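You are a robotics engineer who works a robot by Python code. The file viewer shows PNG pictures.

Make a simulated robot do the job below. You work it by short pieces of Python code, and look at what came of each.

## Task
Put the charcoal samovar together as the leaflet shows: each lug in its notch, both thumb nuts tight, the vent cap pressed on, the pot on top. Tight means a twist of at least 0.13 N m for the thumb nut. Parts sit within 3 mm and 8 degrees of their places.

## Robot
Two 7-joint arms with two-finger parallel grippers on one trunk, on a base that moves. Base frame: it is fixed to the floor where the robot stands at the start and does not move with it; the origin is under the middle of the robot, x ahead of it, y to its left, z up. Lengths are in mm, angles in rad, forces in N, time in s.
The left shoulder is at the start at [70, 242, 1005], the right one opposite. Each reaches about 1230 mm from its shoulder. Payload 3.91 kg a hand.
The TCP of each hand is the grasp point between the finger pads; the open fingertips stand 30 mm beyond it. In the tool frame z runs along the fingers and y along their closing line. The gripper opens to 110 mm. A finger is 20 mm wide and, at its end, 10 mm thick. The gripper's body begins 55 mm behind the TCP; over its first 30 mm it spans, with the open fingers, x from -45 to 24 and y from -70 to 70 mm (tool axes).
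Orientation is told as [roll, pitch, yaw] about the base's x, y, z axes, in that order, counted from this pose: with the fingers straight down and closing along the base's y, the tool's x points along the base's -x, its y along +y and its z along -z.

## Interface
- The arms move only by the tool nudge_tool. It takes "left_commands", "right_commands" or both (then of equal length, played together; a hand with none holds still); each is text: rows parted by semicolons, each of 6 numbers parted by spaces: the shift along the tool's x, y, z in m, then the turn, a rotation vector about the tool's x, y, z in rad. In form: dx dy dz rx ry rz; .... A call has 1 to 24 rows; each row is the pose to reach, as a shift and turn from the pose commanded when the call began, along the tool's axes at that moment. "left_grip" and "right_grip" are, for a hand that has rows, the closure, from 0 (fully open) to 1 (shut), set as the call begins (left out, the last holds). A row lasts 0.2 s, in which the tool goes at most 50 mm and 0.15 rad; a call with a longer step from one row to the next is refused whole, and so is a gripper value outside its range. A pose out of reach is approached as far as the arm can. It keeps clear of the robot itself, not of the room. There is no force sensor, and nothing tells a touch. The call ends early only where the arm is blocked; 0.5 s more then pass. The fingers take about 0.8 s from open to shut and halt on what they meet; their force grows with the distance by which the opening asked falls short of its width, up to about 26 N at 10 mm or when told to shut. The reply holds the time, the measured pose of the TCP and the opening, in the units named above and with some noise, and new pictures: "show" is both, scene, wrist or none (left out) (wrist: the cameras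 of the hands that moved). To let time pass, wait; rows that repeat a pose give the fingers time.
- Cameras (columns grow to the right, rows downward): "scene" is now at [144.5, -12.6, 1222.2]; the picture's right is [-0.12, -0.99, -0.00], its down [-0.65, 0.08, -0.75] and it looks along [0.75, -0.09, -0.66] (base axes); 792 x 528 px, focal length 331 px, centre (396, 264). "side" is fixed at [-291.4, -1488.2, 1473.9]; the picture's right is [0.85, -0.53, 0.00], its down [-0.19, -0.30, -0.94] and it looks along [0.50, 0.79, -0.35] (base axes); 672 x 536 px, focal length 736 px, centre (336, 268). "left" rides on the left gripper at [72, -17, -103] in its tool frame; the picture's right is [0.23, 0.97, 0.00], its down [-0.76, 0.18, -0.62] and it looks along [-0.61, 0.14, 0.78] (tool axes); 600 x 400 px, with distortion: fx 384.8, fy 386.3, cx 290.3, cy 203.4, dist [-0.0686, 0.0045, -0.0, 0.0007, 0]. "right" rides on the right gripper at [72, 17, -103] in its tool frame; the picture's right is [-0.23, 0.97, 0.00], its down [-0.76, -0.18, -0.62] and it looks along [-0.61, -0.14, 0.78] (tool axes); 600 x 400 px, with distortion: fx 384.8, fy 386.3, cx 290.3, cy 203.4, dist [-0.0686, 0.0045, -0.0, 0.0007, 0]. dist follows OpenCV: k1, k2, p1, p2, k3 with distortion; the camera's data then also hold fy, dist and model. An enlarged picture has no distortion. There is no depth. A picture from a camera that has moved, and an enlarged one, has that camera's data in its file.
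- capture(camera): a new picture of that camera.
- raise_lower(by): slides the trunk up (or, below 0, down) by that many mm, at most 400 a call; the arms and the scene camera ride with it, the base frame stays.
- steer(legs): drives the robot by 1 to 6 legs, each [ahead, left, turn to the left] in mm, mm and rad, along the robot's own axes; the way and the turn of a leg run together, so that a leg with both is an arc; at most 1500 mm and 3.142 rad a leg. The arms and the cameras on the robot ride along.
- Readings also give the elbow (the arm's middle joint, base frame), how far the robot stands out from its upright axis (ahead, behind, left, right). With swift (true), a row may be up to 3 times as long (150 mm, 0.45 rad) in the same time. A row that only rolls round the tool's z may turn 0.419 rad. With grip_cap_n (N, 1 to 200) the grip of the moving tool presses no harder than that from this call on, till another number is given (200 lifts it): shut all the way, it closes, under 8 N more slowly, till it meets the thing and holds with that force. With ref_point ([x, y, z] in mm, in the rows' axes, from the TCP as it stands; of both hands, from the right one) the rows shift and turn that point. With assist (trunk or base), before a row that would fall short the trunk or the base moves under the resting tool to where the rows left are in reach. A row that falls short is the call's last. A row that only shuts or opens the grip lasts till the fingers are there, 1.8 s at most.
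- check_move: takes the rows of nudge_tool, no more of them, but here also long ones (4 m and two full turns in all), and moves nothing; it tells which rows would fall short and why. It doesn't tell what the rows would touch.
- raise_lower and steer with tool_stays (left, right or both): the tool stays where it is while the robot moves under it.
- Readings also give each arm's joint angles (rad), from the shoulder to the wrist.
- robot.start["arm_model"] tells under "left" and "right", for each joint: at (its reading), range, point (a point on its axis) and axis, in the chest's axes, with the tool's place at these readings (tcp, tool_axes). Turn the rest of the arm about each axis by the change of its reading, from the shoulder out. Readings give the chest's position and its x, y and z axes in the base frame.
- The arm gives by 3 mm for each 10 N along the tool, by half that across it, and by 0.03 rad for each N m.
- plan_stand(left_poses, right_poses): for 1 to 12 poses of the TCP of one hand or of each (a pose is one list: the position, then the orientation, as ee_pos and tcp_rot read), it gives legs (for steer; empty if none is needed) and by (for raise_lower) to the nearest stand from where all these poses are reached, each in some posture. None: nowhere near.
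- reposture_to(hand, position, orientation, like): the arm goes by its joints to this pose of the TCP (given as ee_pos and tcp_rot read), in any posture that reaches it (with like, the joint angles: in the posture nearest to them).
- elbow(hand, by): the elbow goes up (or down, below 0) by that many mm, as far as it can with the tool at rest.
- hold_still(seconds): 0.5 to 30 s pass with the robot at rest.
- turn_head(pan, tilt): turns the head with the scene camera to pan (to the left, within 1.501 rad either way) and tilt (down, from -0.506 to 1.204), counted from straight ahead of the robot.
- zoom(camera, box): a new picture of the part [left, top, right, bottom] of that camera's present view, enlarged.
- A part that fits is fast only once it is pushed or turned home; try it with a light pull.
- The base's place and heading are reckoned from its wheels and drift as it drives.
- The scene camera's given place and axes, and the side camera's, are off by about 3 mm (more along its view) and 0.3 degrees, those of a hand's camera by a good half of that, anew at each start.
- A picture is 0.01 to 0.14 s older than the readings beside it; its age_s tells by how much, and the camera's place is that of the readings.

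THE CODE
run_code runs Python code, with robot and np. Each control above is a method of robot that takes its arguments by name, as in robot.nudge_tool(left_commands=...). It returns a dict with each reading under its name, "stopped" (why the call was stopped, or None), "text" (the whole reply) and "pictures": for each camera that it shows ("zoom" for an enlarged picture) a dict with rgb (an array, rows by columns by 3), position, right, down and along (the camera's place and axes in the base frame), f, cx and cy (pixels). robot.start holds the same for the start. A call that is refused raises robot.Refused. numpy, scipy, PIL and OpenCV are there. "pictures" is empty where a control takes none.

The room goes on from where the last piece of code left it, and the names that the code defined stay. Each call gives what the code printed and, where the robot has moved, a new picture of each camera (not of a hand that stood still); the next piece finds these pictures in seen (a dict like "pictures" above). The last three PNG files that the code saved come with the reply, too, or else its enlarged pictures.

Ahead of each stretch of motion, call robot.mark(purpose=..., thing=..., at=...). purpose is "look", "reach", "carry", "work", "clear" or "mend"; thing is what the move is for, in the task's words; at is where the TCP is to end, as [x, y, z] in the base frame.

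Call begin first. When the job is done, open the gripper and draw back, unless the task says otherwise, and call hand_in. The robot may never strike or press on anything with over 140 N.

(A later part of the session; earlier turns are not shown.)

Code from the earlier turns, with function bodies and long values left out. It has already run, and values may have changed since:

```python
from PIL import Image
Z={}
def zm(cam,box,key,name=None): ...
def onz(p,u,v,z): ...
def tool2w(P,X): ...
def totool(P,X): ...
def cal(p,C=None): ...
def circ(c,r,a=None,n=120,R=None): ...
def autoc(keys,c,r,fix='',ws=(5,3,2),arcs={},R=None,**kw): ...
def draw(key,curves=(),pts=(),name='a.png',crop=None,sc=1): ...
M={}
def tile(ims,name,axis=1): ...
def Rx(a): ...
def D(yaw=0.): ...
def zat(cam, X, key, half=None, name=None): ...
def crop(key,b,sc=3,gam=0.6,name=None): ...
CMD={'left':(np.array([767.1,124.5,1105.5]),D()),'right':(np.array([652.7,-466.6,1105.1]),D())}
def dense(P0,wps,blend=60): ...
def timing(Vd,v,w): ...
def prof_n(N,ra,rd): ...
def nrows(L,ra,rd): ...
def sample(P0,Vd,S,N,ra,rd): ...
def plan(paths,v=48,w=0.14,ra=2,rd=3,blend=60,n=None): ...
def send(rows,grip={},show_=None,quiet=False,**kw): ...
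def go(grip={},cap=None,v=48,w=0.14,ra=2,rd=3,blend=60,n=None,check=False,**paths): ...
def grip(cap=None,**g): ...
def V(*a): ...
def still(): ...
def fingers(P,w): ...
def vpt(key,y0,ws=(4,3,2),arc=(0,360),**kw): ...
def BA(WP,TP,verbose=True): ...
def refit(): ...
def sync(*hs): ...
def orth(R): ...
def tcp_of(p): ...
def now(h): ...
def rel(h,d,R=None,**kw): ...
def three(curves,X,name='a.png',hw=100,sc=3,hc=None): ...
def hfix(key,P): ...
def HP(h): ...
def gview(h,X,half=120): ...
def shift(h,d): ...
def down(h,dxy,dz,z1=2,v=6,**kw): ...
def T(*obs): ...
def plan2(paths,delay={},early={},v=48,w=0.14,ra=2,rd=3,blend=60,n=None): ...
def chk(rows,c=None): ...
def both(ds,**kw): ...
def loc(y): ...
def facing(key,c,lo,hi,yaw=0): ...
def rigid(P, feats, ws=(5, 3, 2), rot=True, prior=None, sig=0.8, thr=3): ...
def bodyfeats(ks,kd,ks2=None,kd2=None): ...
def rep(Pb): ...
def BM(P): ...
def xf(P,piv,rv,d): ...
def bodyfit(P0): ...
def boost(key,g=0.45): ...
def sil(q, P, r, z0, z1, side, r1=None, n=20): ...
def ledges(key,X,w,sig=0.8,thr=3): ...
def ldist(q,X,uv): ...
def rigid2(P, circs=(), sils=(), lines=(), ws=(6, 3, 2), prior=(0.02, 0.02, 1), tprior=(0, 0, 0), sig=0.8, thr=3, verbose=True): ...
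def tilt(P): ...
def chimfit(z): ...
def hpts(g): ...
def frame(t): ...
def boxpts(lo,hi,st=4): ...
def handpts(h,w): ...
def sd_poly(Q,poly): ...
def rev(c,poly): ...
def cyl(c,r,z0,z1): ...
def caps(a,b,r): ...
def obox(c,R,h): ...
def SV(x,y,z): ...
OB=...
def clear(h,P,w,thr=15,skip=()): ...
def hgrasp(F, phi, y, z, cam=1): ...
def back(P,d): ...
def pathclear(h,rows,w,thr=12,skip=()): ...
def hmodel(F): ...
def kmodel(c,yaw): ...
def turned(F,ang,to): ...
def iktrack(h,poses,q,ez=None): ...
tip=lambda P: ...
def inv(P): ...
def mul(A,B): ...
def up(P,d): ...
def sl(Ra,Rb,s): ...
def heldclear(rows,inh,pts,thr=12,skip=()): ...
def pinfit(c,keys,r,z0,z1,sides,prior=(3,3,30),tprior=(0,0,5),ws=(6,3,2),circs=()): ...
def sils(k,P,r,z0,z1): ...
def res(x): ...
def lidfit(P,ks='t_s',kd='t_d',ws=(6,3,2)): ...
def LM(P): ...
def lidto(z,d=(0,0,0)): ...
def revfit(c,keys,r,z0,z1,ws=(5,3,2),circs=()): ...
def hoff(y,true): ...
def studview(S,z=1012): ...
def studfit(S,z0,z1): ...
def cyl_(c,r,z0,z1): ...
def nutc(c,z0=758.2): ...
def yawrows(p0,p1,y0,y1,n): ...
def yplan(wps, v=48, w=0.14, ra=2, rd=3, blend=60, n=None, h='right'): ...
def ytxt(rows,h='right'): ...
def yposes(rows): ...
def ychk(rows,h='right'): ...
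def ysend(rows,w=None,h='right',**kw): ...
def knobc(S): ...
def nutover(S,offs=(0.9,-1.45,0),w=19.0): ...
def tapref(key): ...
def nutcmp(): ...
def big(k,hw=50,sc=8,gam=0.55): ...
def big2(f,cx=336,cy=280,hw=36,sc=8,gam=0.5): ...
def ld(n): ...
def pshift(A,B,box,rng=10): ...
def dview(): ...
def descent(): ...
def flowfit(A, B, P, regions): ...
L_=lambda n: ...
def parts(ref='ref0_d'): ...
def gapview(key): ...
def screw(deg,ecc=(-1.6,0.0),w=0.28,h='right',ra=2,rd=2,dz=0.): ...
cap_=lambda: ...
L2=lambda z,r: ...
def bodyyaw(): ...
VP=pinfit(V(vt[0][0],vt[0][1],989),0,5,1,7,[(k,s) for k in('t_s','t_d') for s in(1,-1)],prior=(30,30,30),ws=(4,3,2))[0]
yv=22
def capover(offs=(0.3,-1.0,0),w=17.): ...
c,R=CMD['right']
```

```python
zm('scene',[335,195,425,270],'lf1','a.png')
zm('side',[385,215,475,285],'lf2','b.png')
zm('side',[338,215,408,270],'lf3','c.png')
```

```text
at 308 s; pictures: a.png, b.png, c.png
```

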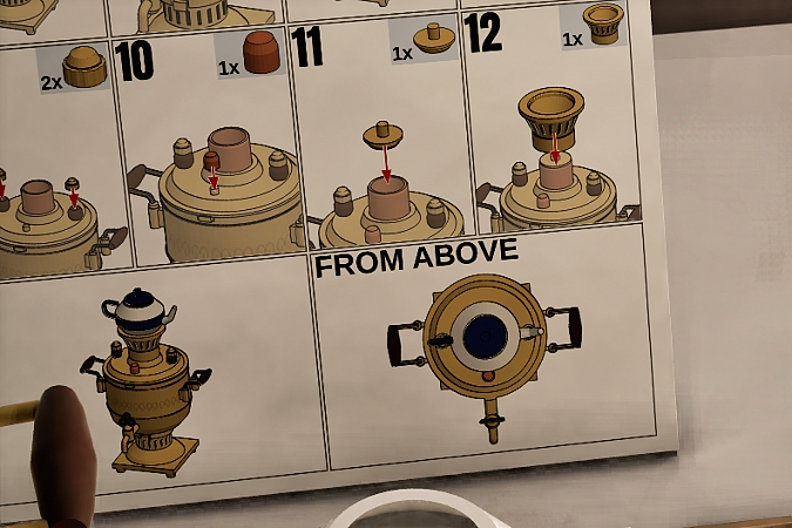

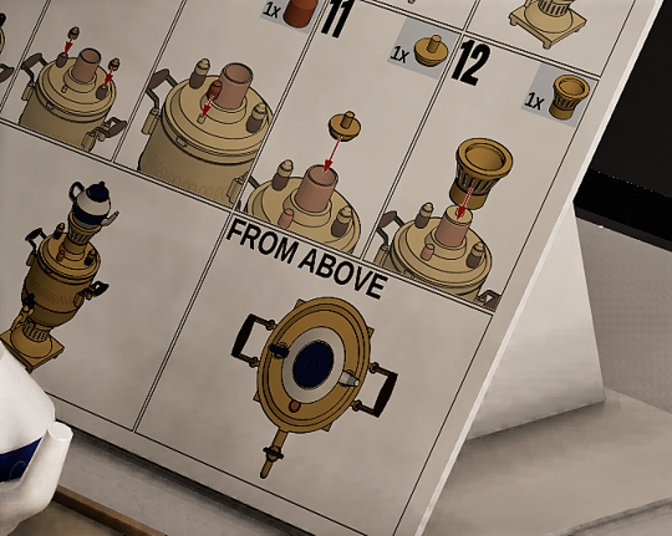

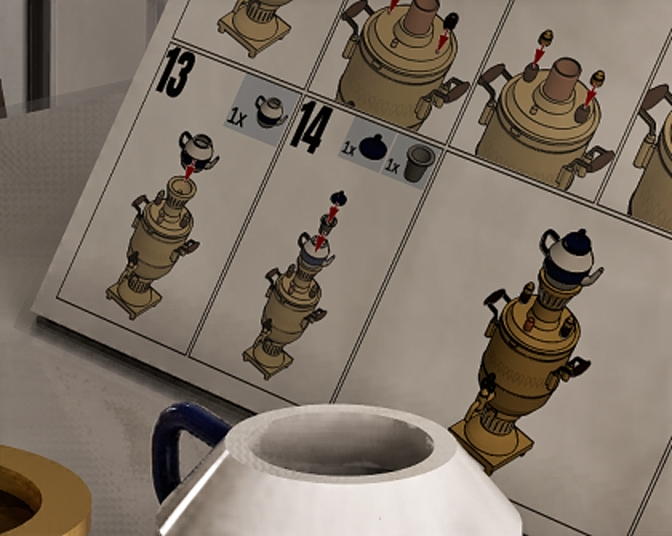

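View /workdir/runs/start0/leaf3.png

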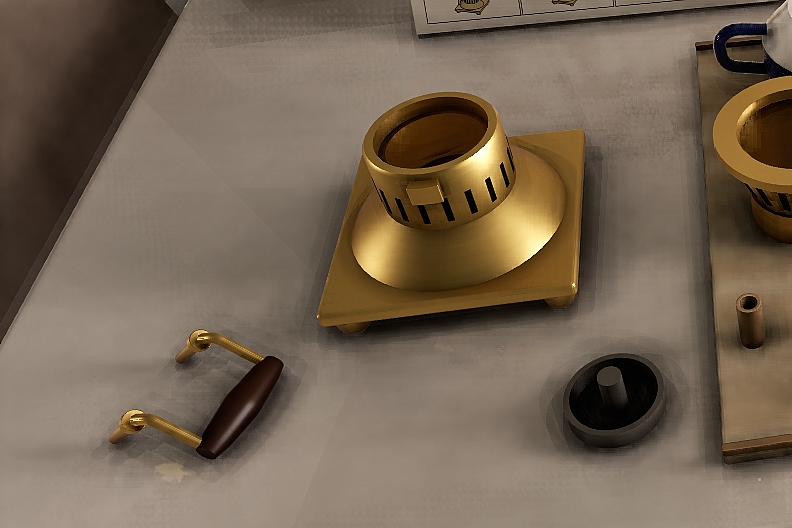

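```python
c,R=CMD['right']; DP=V(576.34,-369.63,0)
OB['vcap']=cyl_(VP,9.3,989,1005.5); OB['damper']=cyl_(DP,23.5,758,769.2); OB['dpost']=cyl_(DP,6.6,758,783.2); OB['strainer']=cyl_((594.27,-493.4),29,758,795)
rows=yplan([(c+[-2,0,45],22,18),(V(545,30,1062),22,100),(V(DP[0],DP[1]+1,905),22,60),(V(DP[0]-0.7,DP[1]+1,824),22)])
print(len(rows),pathclear('right',yposes(rows),26)); t=ychk(rows); print(t[:300])
if 'every row is in reach' in t and len(rows)<=24:
    robot.mark(purpose='reach',thing='damper',at=[576.3,-369.6,801.5])
    ysend(rows)
    gview('right',DP+[0,0,775],120)
```

```text
17 {('f-', 'vcap'): (3.3, 0), ('f+', 'vcap'): (4.2, 0), ('f-', 'lid'): (11.6, 0), ('f-', 'dpost'): (12.0, 16)}
every row is in reach
right rows 17 yaw 22.0 pos [ 577.3 -370.6  821.8] err [ 1.7 -2.  -2.2] rot err [0.002 0.001 0.001] w 26.1 q [ 1.72  1.25 -2.05  2.21  1.4  -1.26  0.6 ]
at 313 s; pictures: scene, right, side, 1068_zoom.png, 1070_zoom.png, 1072_zoom.png
```

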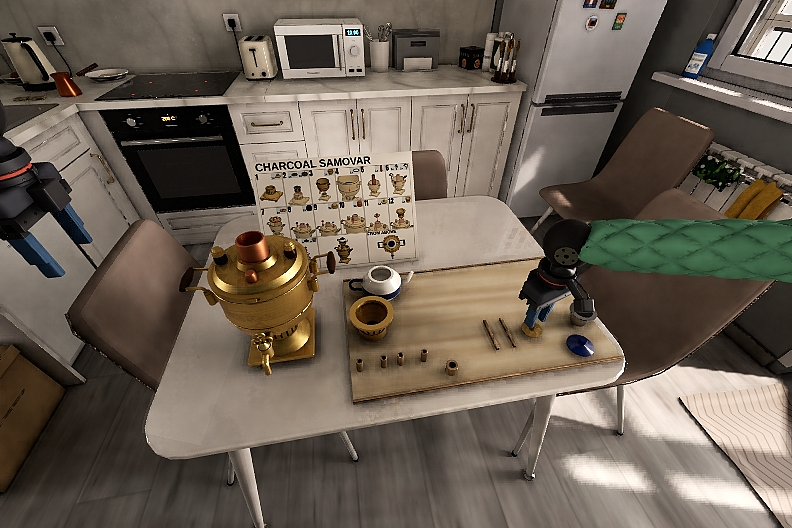

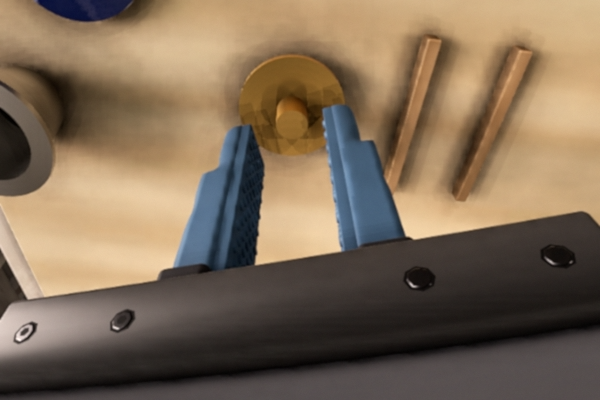

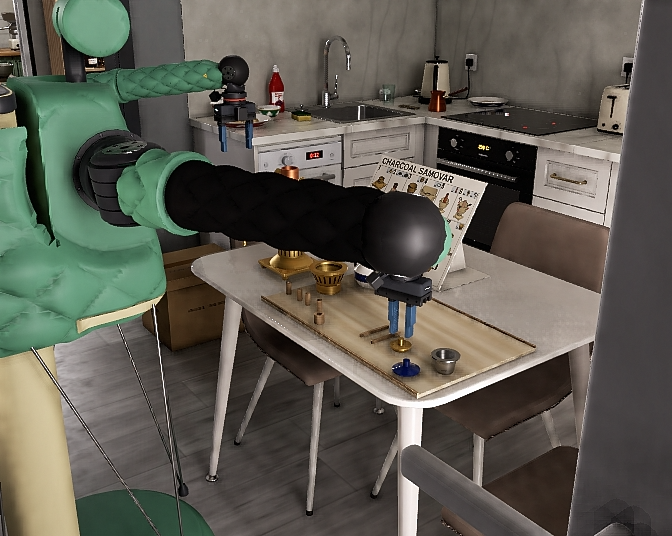

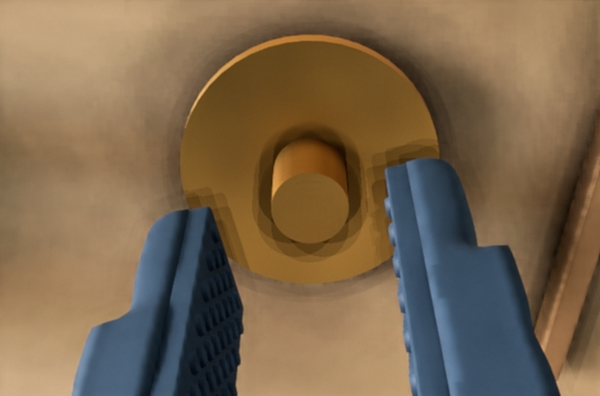

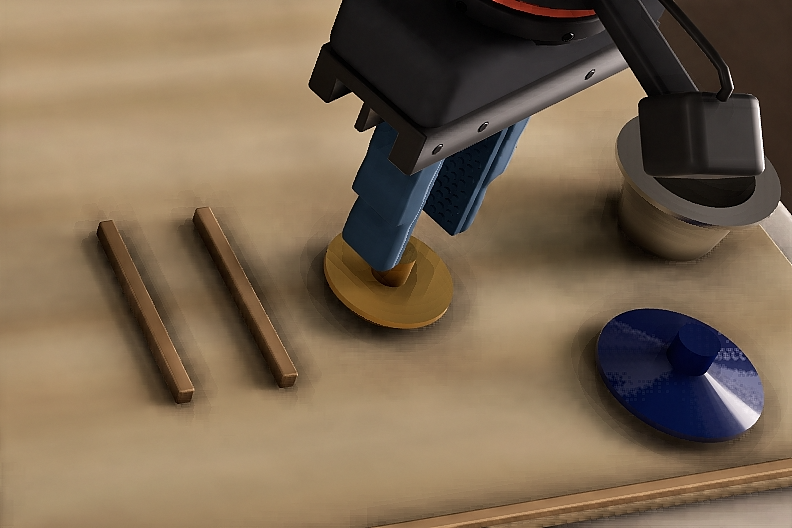

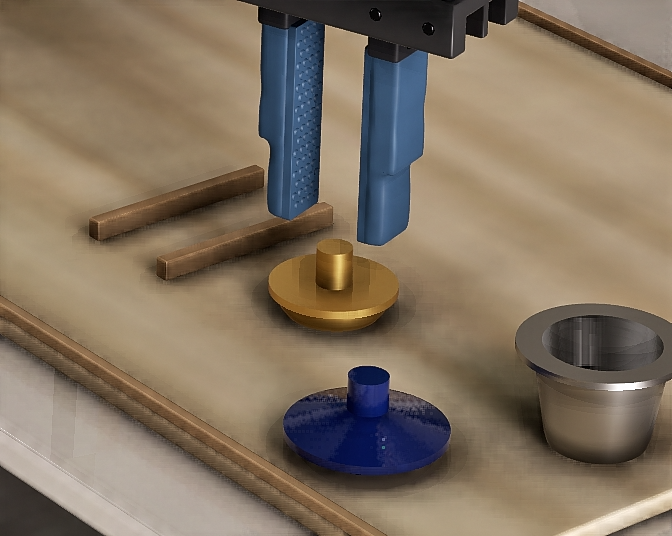

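```python
p=onz(cal(Z['h']),310,208,783.2); print(p,DP)
tg=V(p[0],p[1],0); assert np.linalg.norm(tg-DP)<2.5
zat('scene',V(621,188,1030),'c_s')
ysend(yplan([(tg+[0,0,814],22,6),(tg+[0,0,801.7],22)],v=12))
grip(right=0)
gview('right',DP+[0,0,775],120)
CH=autoc(['c_s'],V(620.8,188.4,1034.5),23.9,fix='z',ws=(4,3,2)); print(CH, autoc(['c_s'],V(620.8,188.4,1034.5),19.9,fix='z',ws=(4,3,2)))
```

```text
[ 575.017 -368.811  783.2  ] [ 576.34 -369.63    0.  ]
right rows 4 yaw 22.0 pos [ 575.3 -369.8  799.9] err [ 0.3 -1.  -1.8] rot err [ 0.001  0.001 -0.002] w 26.1 q [ 1.68  1.23 -2.06  2.2   1.37 -1.24  0.6 ]
right rows 1 pos [ 575.1 -369.6  799.6] err [ 0.1 -0.8 -2.1] rot err [-0.     0.003 -0.002] w 11.8 q [ 1.68  1.23 -2.06  2.2   1.37 -1.24  0.6 ] el [281.1, -741.9, 1160.5]
(array([ 621.281,  188.223, 1034.5  ,   22.795]), 0.03, 86) (array([ 621.288,  188.251, 1034.5  ,   19.959]), 0.02, 89)
at 315 s; pictures: scene, right, side, 1079_zoom.png, 1081_zoom.png, 1083_zoom.png
```

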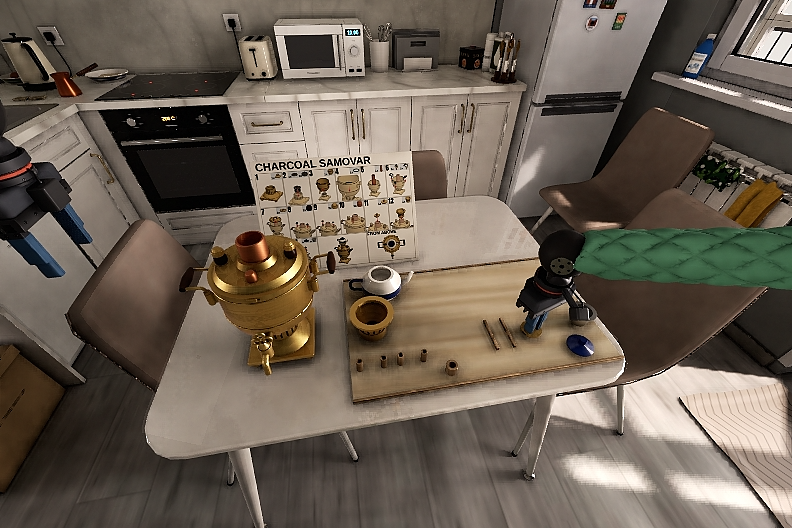

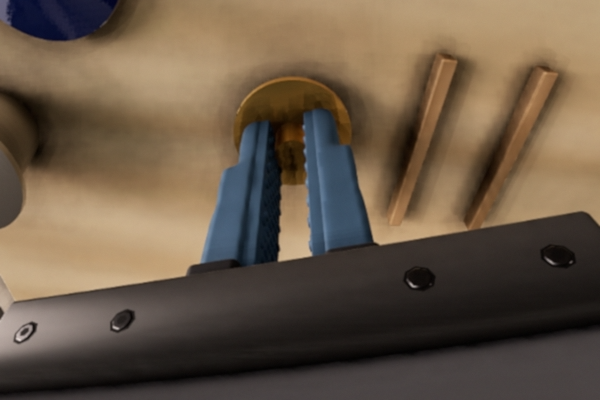

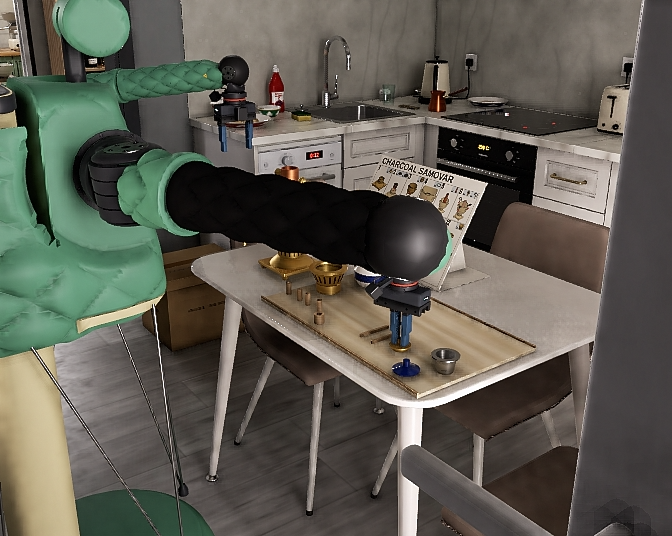

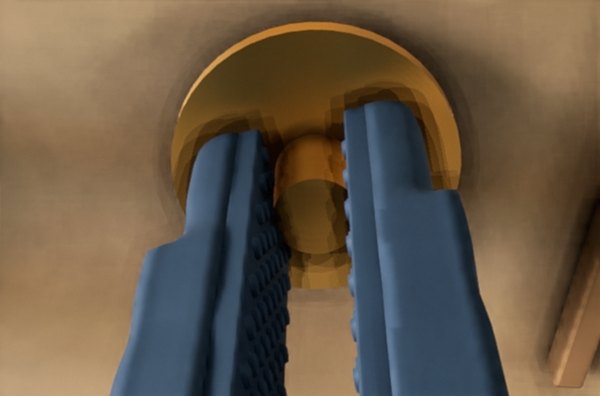

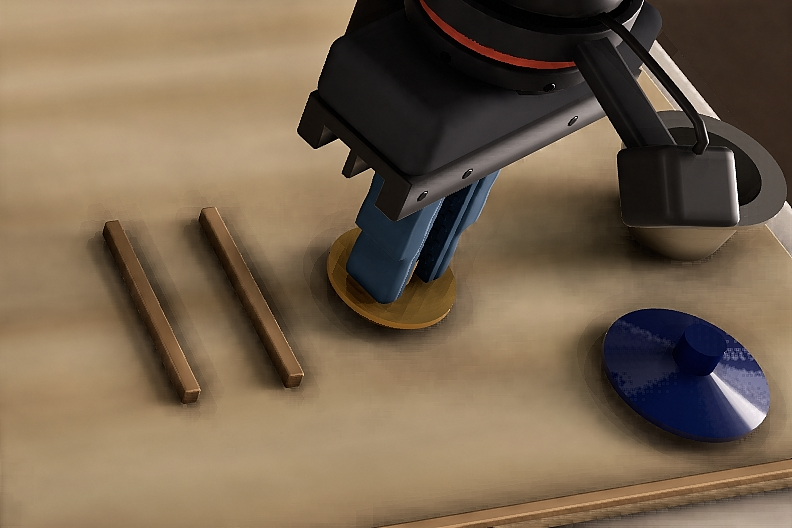

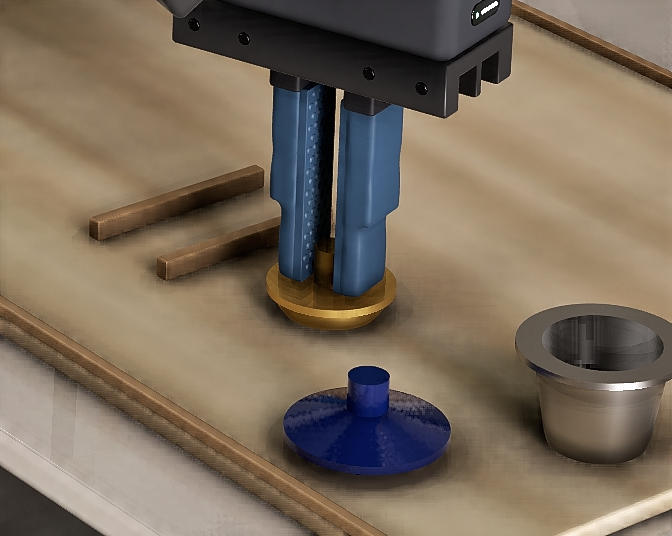

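```python
p=onz(cal(Z['h']),315,217,783.2); DMt=totool(HP('right'),p[None])[0]; print(DMt)
c,R=CMD['right']; OB.pop('damper',None); OB.pop('dpost',None)
CHc=V(621.28,188.23,0); e=D(np.radians(22))@(DMt*[1,1,0]); tgt=V(CHc[0]-e[0]-0.9,CHc[1]-e[1]+0.2,1081.5); print(tgt)
rows=yplan([(c+[0,0,110],22,60),(V(605,-10,1108),22,130),(tgt+[0,0,24],22,22),(tgt,22)],rd=4)
print(len(rows),pathclear('right',yposes(rows),12), [(round(p[1]),round(p[2]-43.5)) for p,_ in rows[-8:]]); t=ychk(rows); print(t[:300])
def dampover(offs=(0.9,-0.2,0),w=11.8):
    gview('right',CHc+[0,0,1042],110)
    P=(CMD['right'][0]+np.array(offs),CMD['right'][1]); hfix('h',P); ct=tool2w(P,DMt[None])[0]; print('post top model',ct)
    cur=[np.vstack([circ(ct,6.5,n=24),circ(ct-[0,0,14],23.1,n=60)]),np.vstack([circ(CHc+[0,0,1034.5],22.8,n=60),circ(CHc+[0,0,1034.5],19.95,n=60)]),fingers(P,w)]
    three(cur,CHc+[0,0,1042],hw=100,sc=3)
if 'every row is in reach' in t and len(rows)<=24:
    robot.mark(purpose='carry',thing='damper',at=[float(tgt[0]),float(tgt[1]),1070.])
    ysend(rows); dampover()
```

```text
[-0.53  -0.253 18.5  ]
[ 619.794  188.466 1081.5  ]
18 {} [(-32, 1043), (13, 1055), (59, 1062), (106, 1063), (148, 1063), (178, 1060), (188, 1045), (188, 1038)]
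every row is in reach
right rows 18 yaw 22.0 pos [ 620.3  188.  1078.7] err [ 0.5 -0.5 -2.8] rot err [-0.     0.003 -0.001] w 11.8 q [ 1.94  0.2  -1.72  1.82  1.9  -1.41  1.18]
post top model [ 621.28  188.23 1063.  ]
at 320 s; pictures: scene, right, side, a.png
```

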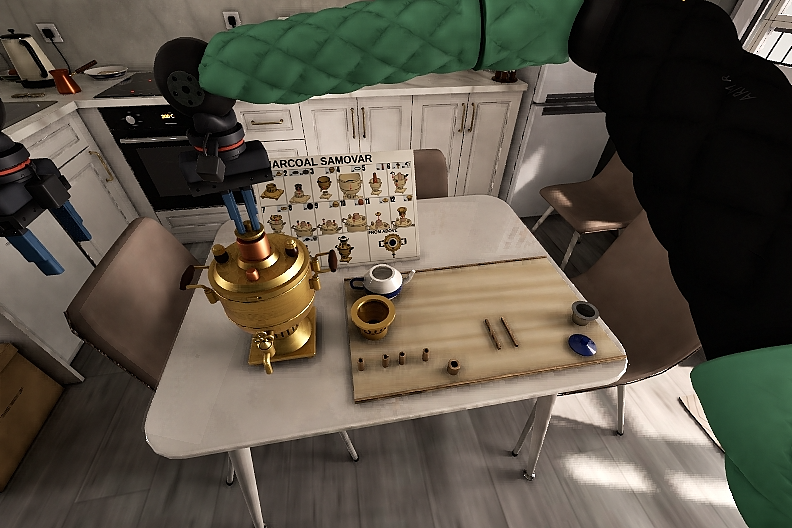

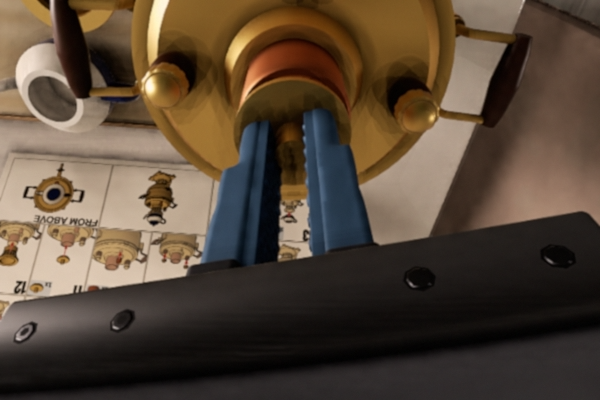

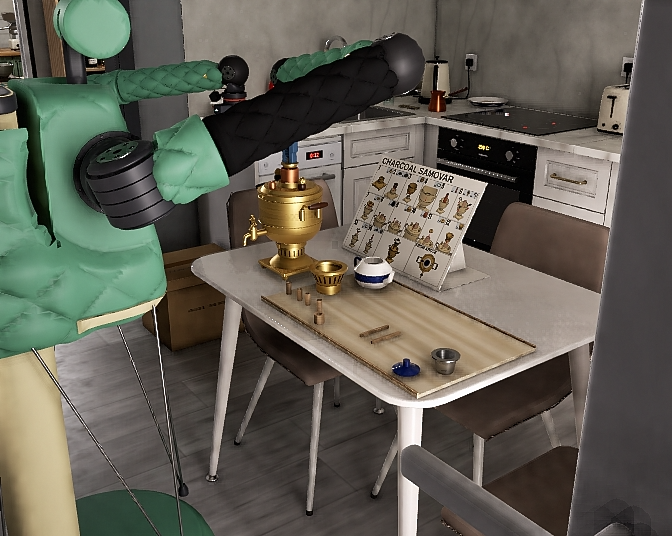

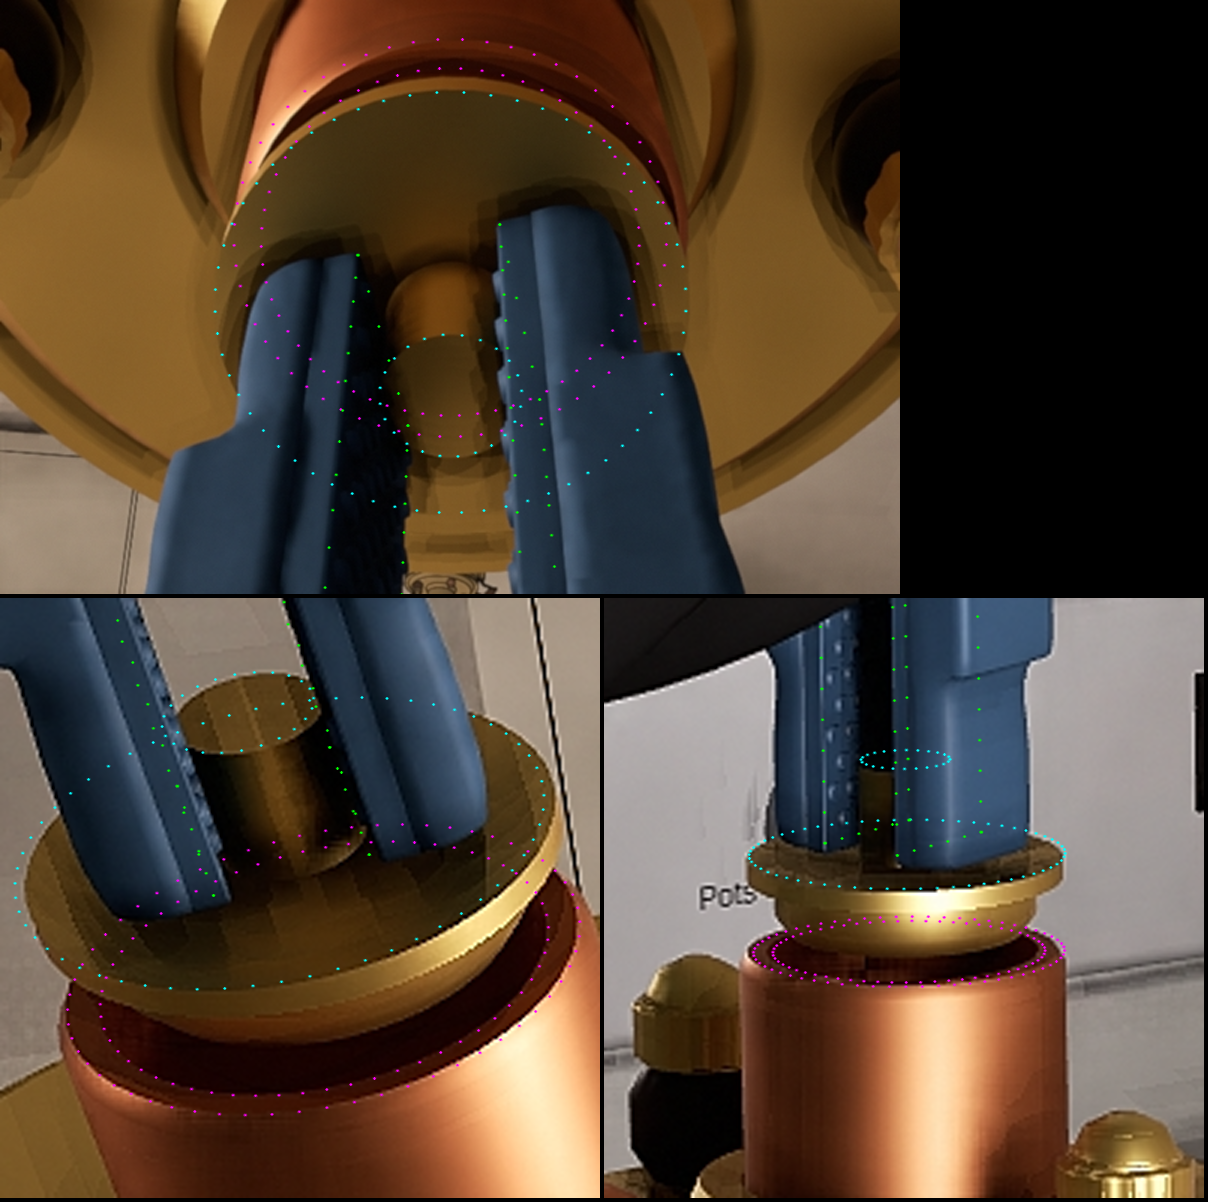

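```python
c,R=CMD['right']
ysend(yplan([(c+[0.15,0.8,-1.5],22,0.8),(c+[0.15,0.8,-11.7],22)],v=3.5))
dampover((0.75,-1.0,0.2))
```

```text
right rows 6 yaw 22.0 pos [ 620.4  187.9 1067.8] err [ 0.5 -1.4 -2. ] rot err [-0.     0.003  0.   ] w 11.8 q [ 1.93  0.2  -1.73  1.82  1.89 -1.4   1.19]
post top model [ 621.28  188.23 1051.5 ]
at 321 s; pictures: scene, right, side, a.png
```

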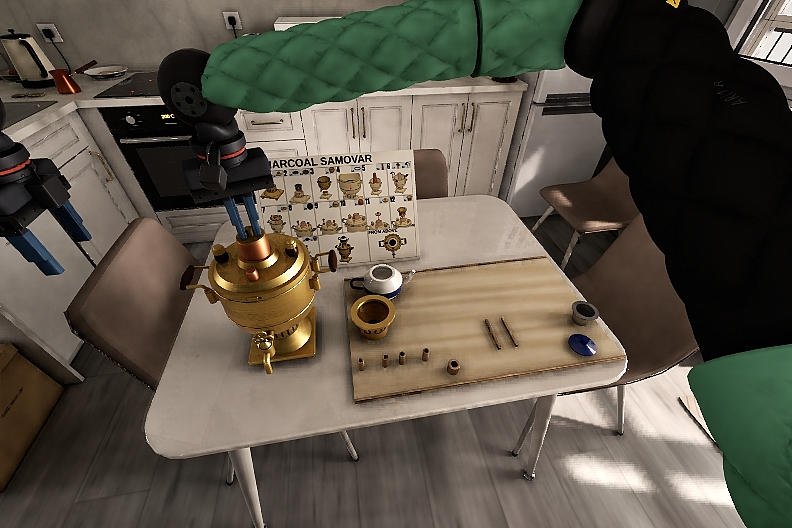

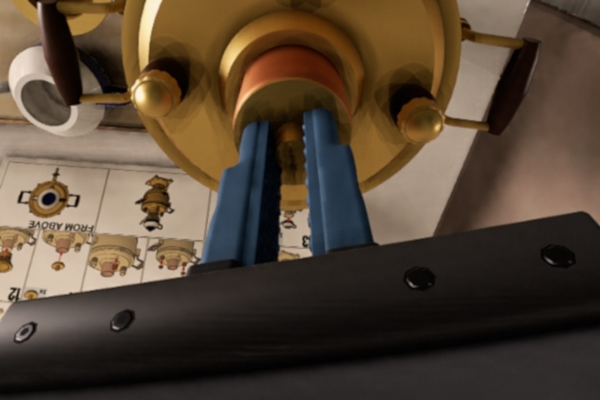

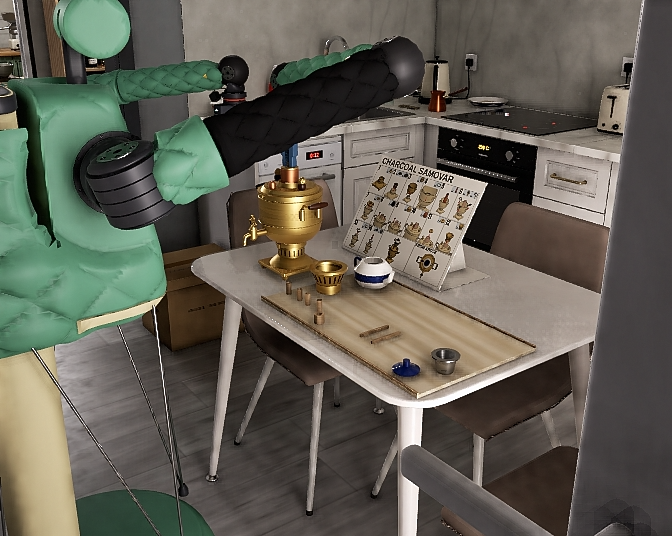

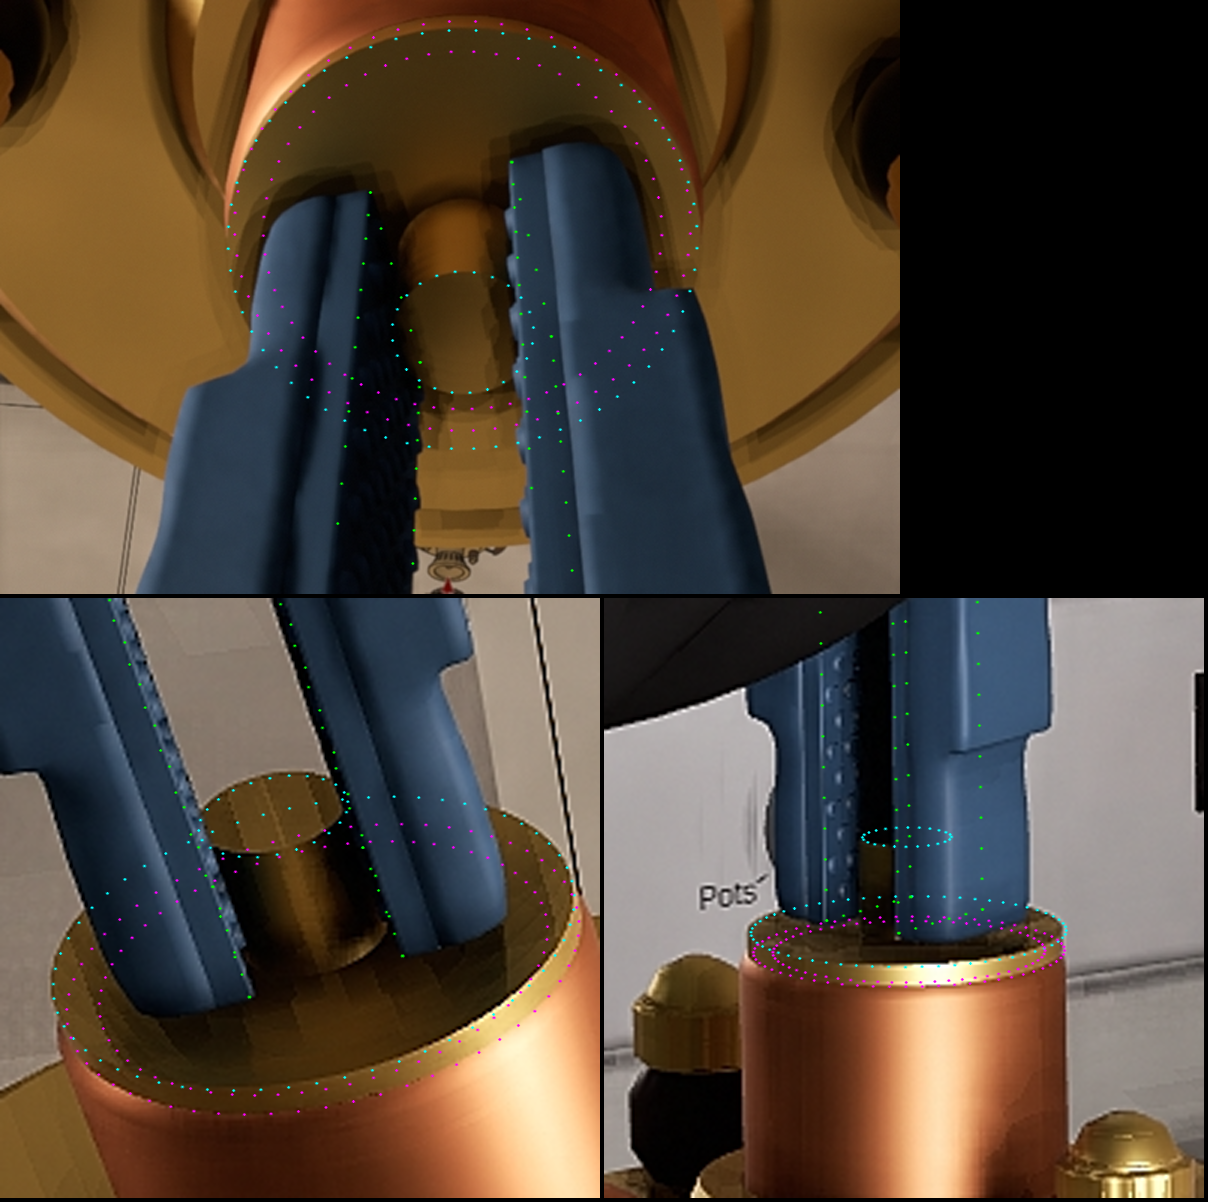

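```python
CR=V(618.54,-9.83,0); PO=V(735.5,-39.3,0)
zat('side',V(680,-25,795),'cp_d'); zat('scene',V(680,-25,800),'cp_s')
Image.fromarray(draw('cp_d',[circ(CR+[0,0,822],47.9),circ(CR+[0,0,758.2],30.5),circ(PO+[0,0,824.2],31),circ(PO+[0,0,800],50)],name=None,sc=2,crop=[40,120,640,420])).save('a.png')
Image.fromarray(draw('cp_s',[circ(CR+[0,0,822],47.9),circ(CR+[0,0,758.2],30.5),circ(PO+[0,0,824.2],31),circ(PO+[0,0,800],50)],name=None,sc=2,crop=[150,20,650,520])).save('b.png')
print(M['crown_out'],M['pot_out'],M['str_out'],M['str_in'],M['plid_knob'])
```

```text
[618.542  -9.834 822.04   47.926] [735.534 -39.273 824.179  30.955] [ 594.285 -493.402  794.671   28.909] [ 594.256 -493.396  794.682   20.111] [ 523.975 -457.951  786.106    6.921]
at 321 s; pictures: a.png, b.png
```

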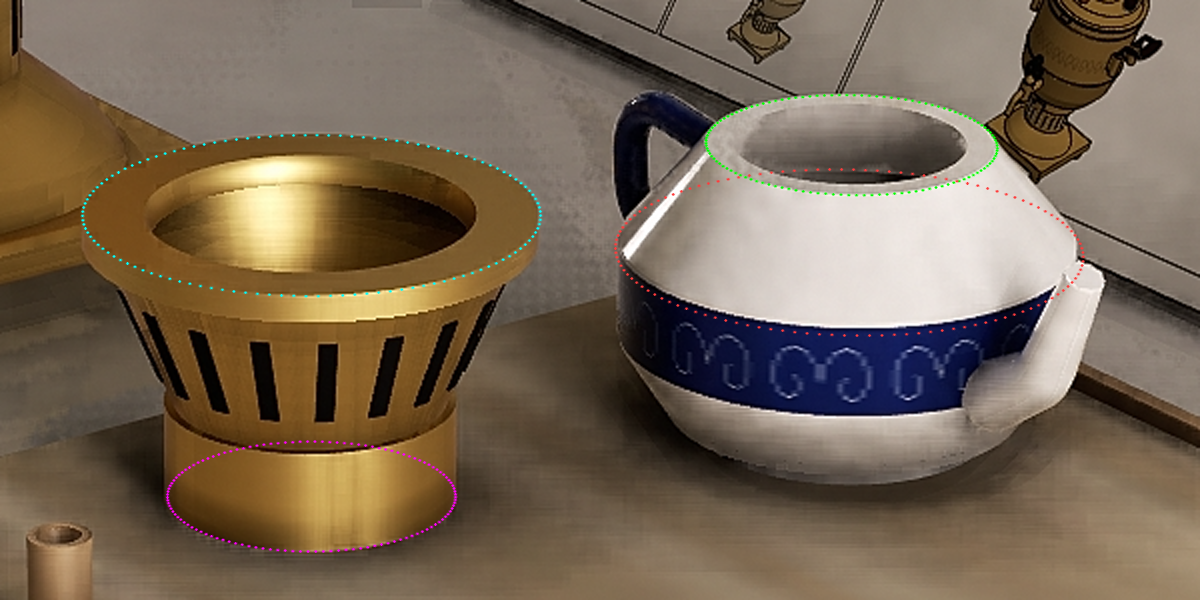

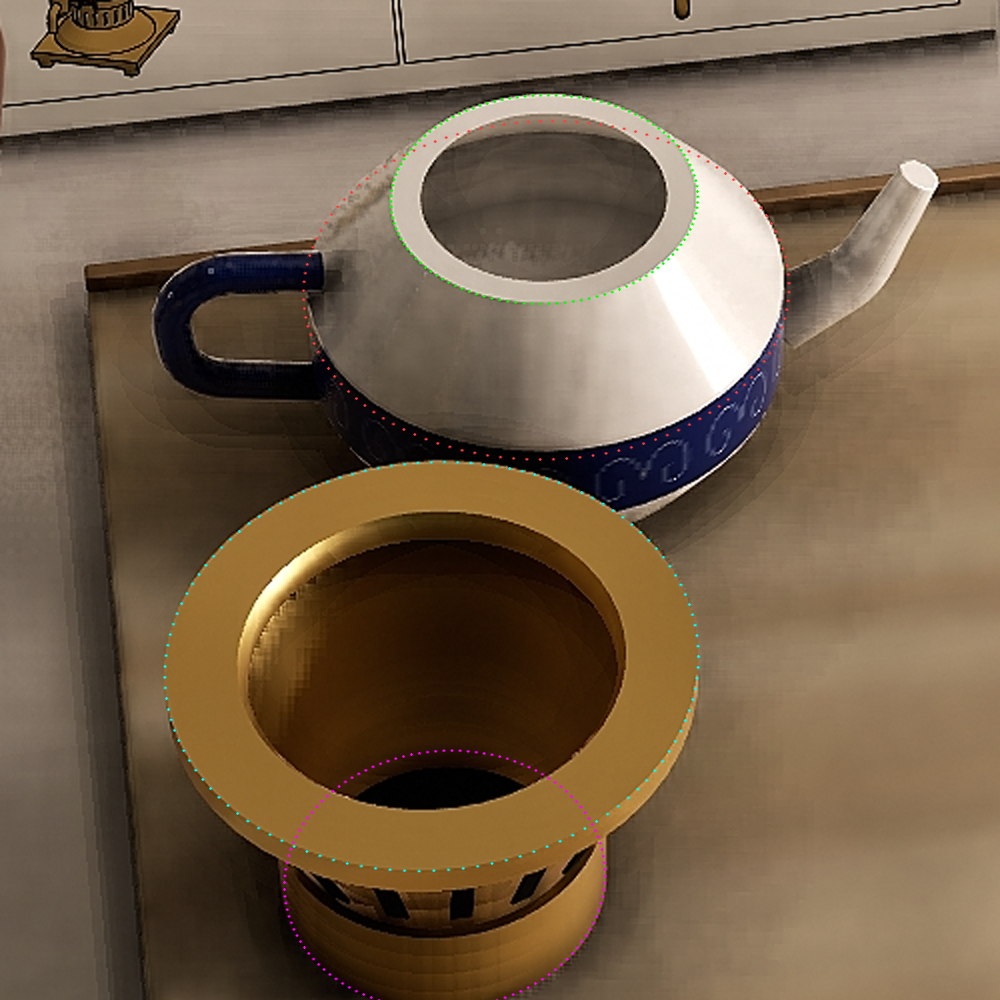

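```python
c,R=CMD['right']
OB['dpost']=cyl_(CHc,6.6,1034,1051.6); OB['damper']=cyl_(CHc,23.2,1034,1037.6)
print(clear('right',(CR+[0,0,836],D(np.radians(58))),110,thr=25))
rows=yplan([(c+[0,0,28],24,14),(V(612,-22,1085),58,70),(V(CR[0]-0.7,CR[1]-4,960),58,30),(V(CR[0]-0.7,CR[1]+1,868),58)])
print(len(rows),pathclear('right',yposes(rows)[3:],110,thr=25),pathclear('right',yposes(rows)[:4],26)); t=ychk(rows); print(t[:300])
```

```text
[(4.7, 'f-', 'pot'), (7.0, 'f+', 'crown'), (7.0, 'f-', 'crown'), (21.1, 'body', 'hR'), (22.3, 'wrist', 'hR')]
12 {('body', 'hR'): (13.0, 8), ('f-', 'pot'): (15.0, 8), ('f-', 'crown'): (17.0, 8), ('f+', 'crown'): (17.9, 8), ('wrist', 'hR'): (22.2, 8)} {('f-', 'dpost'): (6.1, 0), ('f+', 'dpost'): (8.6, 0)}
every row is in reach
at 321 s; pictures: scene, side
```

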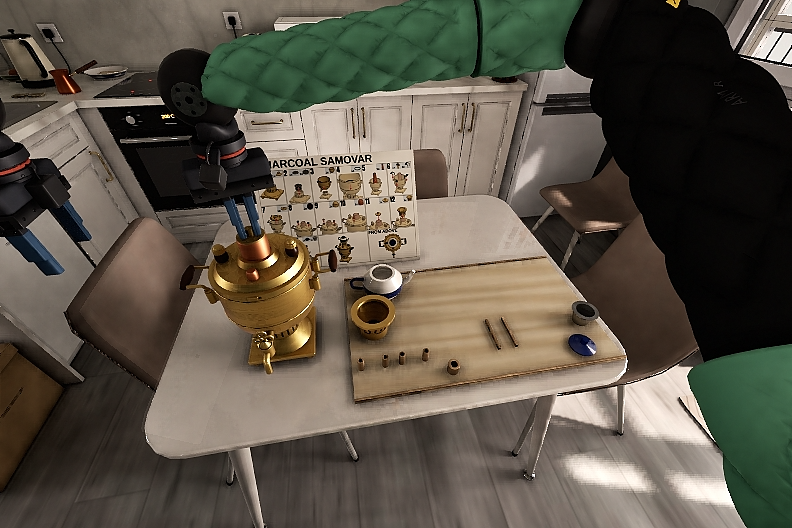

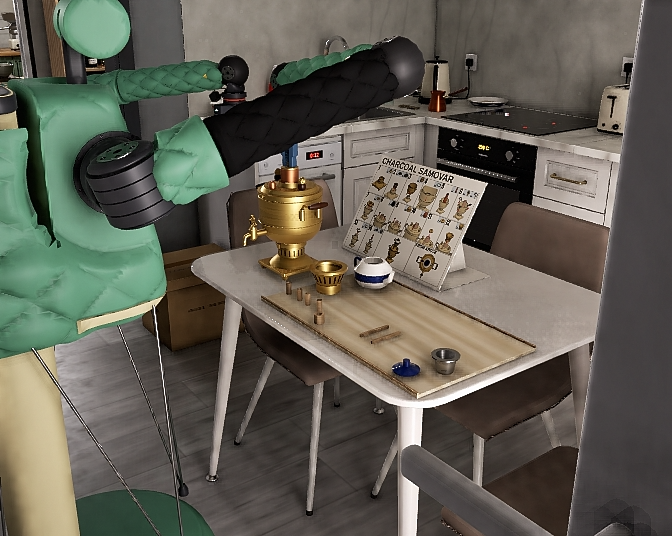

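```python
wps=[(c+[0,0,28],24,14),(V(612,-22,1085),58,70),(V(CR[0]-0.7,CR[1]-6,940),58,30),(V(CR[0]-0.7,CR[1]+1,862),58)]
dn=yplan(wps,v=6,w=0.02); print(pathclear('right',yposes(dn)[8:],110,thr=20))
rows=yplan(wps,v=42)
robot.mark(purpose='clear',thing='damper',at=[float(c[0]),float(c[1]),1098.])
grip(right=24)
robot.mark(purpose='reach',thing='crown',at=[618.5,-9.8,838.])
ysend(rows,w=110)
gview('right',CR+[0,0,815],200); zat('scene',CR+[0,0,820],'t_s',80)
```

```text
{('body', 'hR'): (13.1, 65), ('f-', 'pot'): (9.7, 66), ('f-', 'crown'): (11.6, 66), ('f+', 'crown'): (12.9, 66)}
right rows 1 pos [ 619.9  187.3 1065.9] err [-0.  -2.  -3.9] rot err [-0.002  0.005 -0.001] w 23.7 q [ 1.93  0.2  -1.74  1.83  1.89 -1.39  1.19] el [575.8, -310.8, 1337.8]
right rows 13 yaw 58.0 pos [617.9 -11.3 859.8] err [ 0.1 -2.5 -2.2] rot err [-0.005 -0.     0.002] w 109.9 q [ 1.67  0.54 -1.89  2.08  1.51 -1.3   0.52]
at 325 s; pictures: scene, right, side, 1113_zoom.png, 1115_zoom.png, 1117_zoom.png
```

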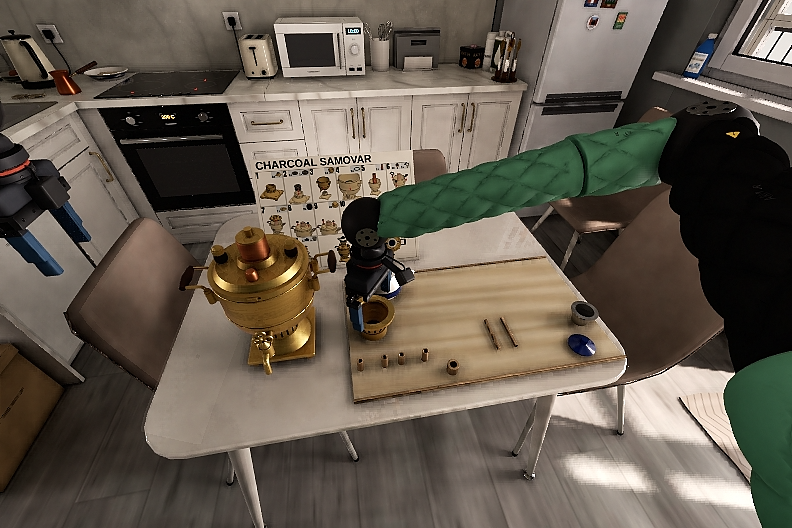

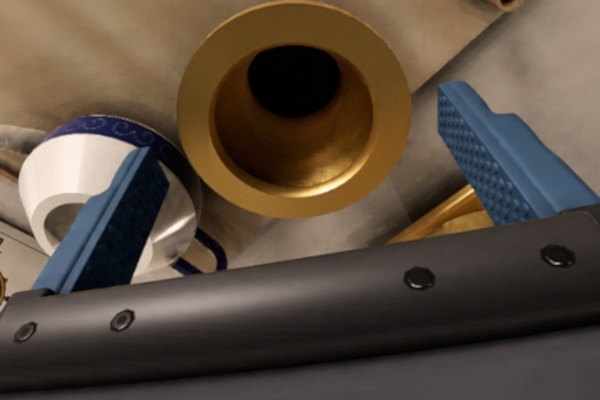

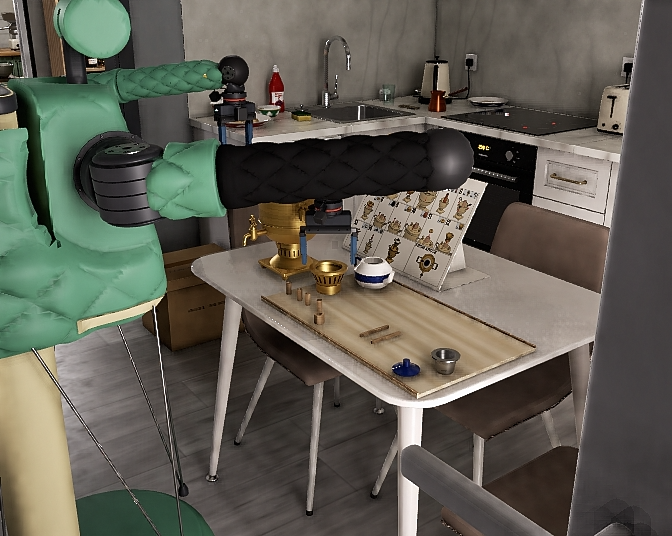

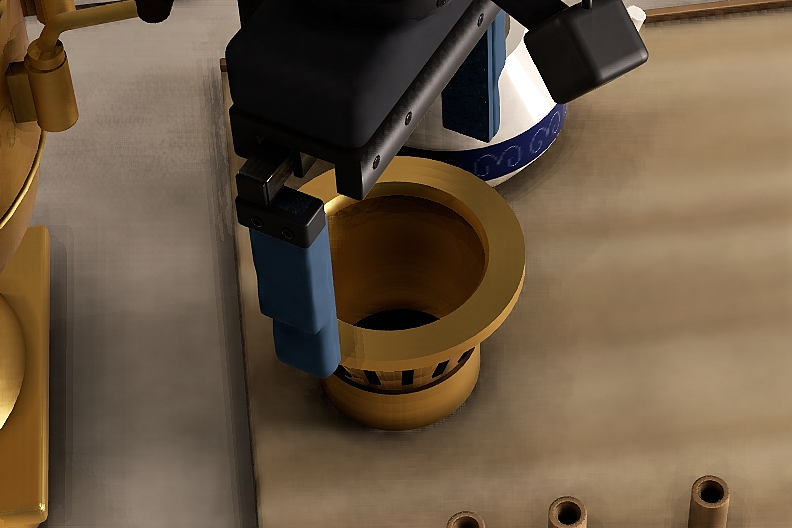

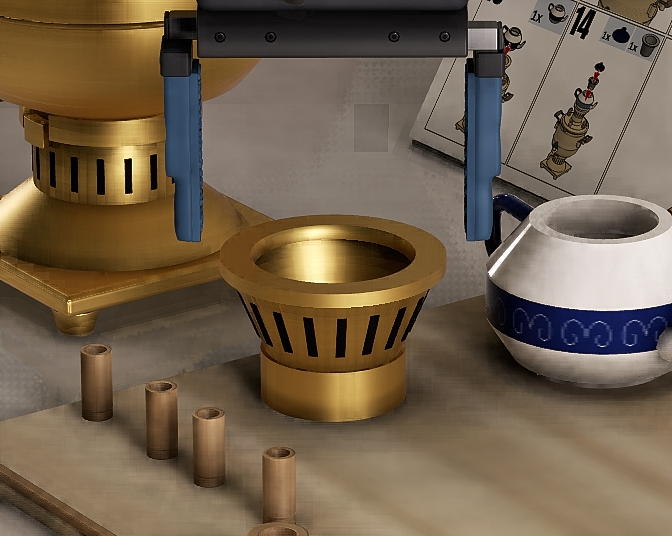

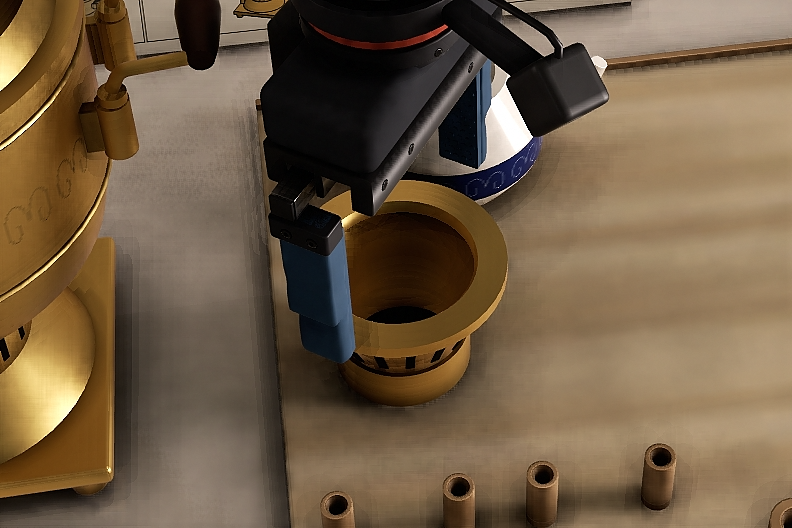

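```python
y1=autoc(['h'],CR+[0,0,822.04],47.9,fix='z',ws=(8,4,2)); y2=autoc(['h'],CR+[0,0,822.04],34.8,fix='z',ws=(8,4,2)); print(y1,y2)
tg=V(y2[0][0],y2[0][1],0); assert np.linalg.norm(tg-CR)<2.5
ysend(yplan([(tg+[0,0,853],58,5),(tg+[0,0,838],58)],v=12))
grip(right=0)
gview('right',CR+[0,0,815],200)
```

```text
(array([618.335,  -7.401, 822.04 ,  48.165]), 0.03, 90) (array([618.659,  -6.889, 822.04 ,  34.777]), 0.31, 61)
Traceback (most recent call last):
  File "code169", line 2, in <module>
    tg=V(y2[0][0],y2[0][1],0); assert np.linalg.norm(tg-CR)<2.5
                                      ^^^^^^^^^^^^^^^^^^^^^^^^^
AssertionError
at 325 s; pictures: none, as the robot has not moved
```

```python
tg=V(618.3,-7.8,0)
ysend(yplan([(tg+[0,0,853],58,5),(tg+[0,0,838],58)],v=12))
grip(right=0)
gview('right',CR+[0,0,815],250)
y1=autoc(['h'],CR+[0,2,822.04],47.9,fix='r',ws=(8,4,2)); print(y1, totool(HP('right'),y1[0][None,:3]))
y1=autoc(['h'],CR+[0,2,822.04],47.9,fix='z',ws=(8,4,2)); print(y1, totool(HP('right'),y1[0][None,:3]))
```

```text
right rows 5 yaw 58.0 pos [618.7  -9.1 835. ] err [ 0.4 -1.3 -3. ] rot err [-0.005 -0.     0.002] w 109.9 q [ 1.65  0.53 -1.91  2.06  1.48 -1.28  0.52]
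right rows 1 pos [618.4  -9.6 835.5] err [ 0.1 -1.8 -2.5] rot err [0.    0.004 0.003] w 93.9 q [ 1.65  0.53 -1.91  2.06  1.48 -1.27  0.52] el [549.6, -488.0, 1177.0]
(array([617.866,  -8.414, 822.41 ,  47.9  ]), 0.23, 87) [[ 0.751  0.042 15.59 ]]
(array([618.028,  -8.252, 822.04 ,  48.05 ]), 0.23, 87) [[ 0.527 -0.009 15.96 ]]
at 328 s; pictures: scene, right, side, 1122_zoom.png, 1124_zoom.png, 1126_zoom.png
```

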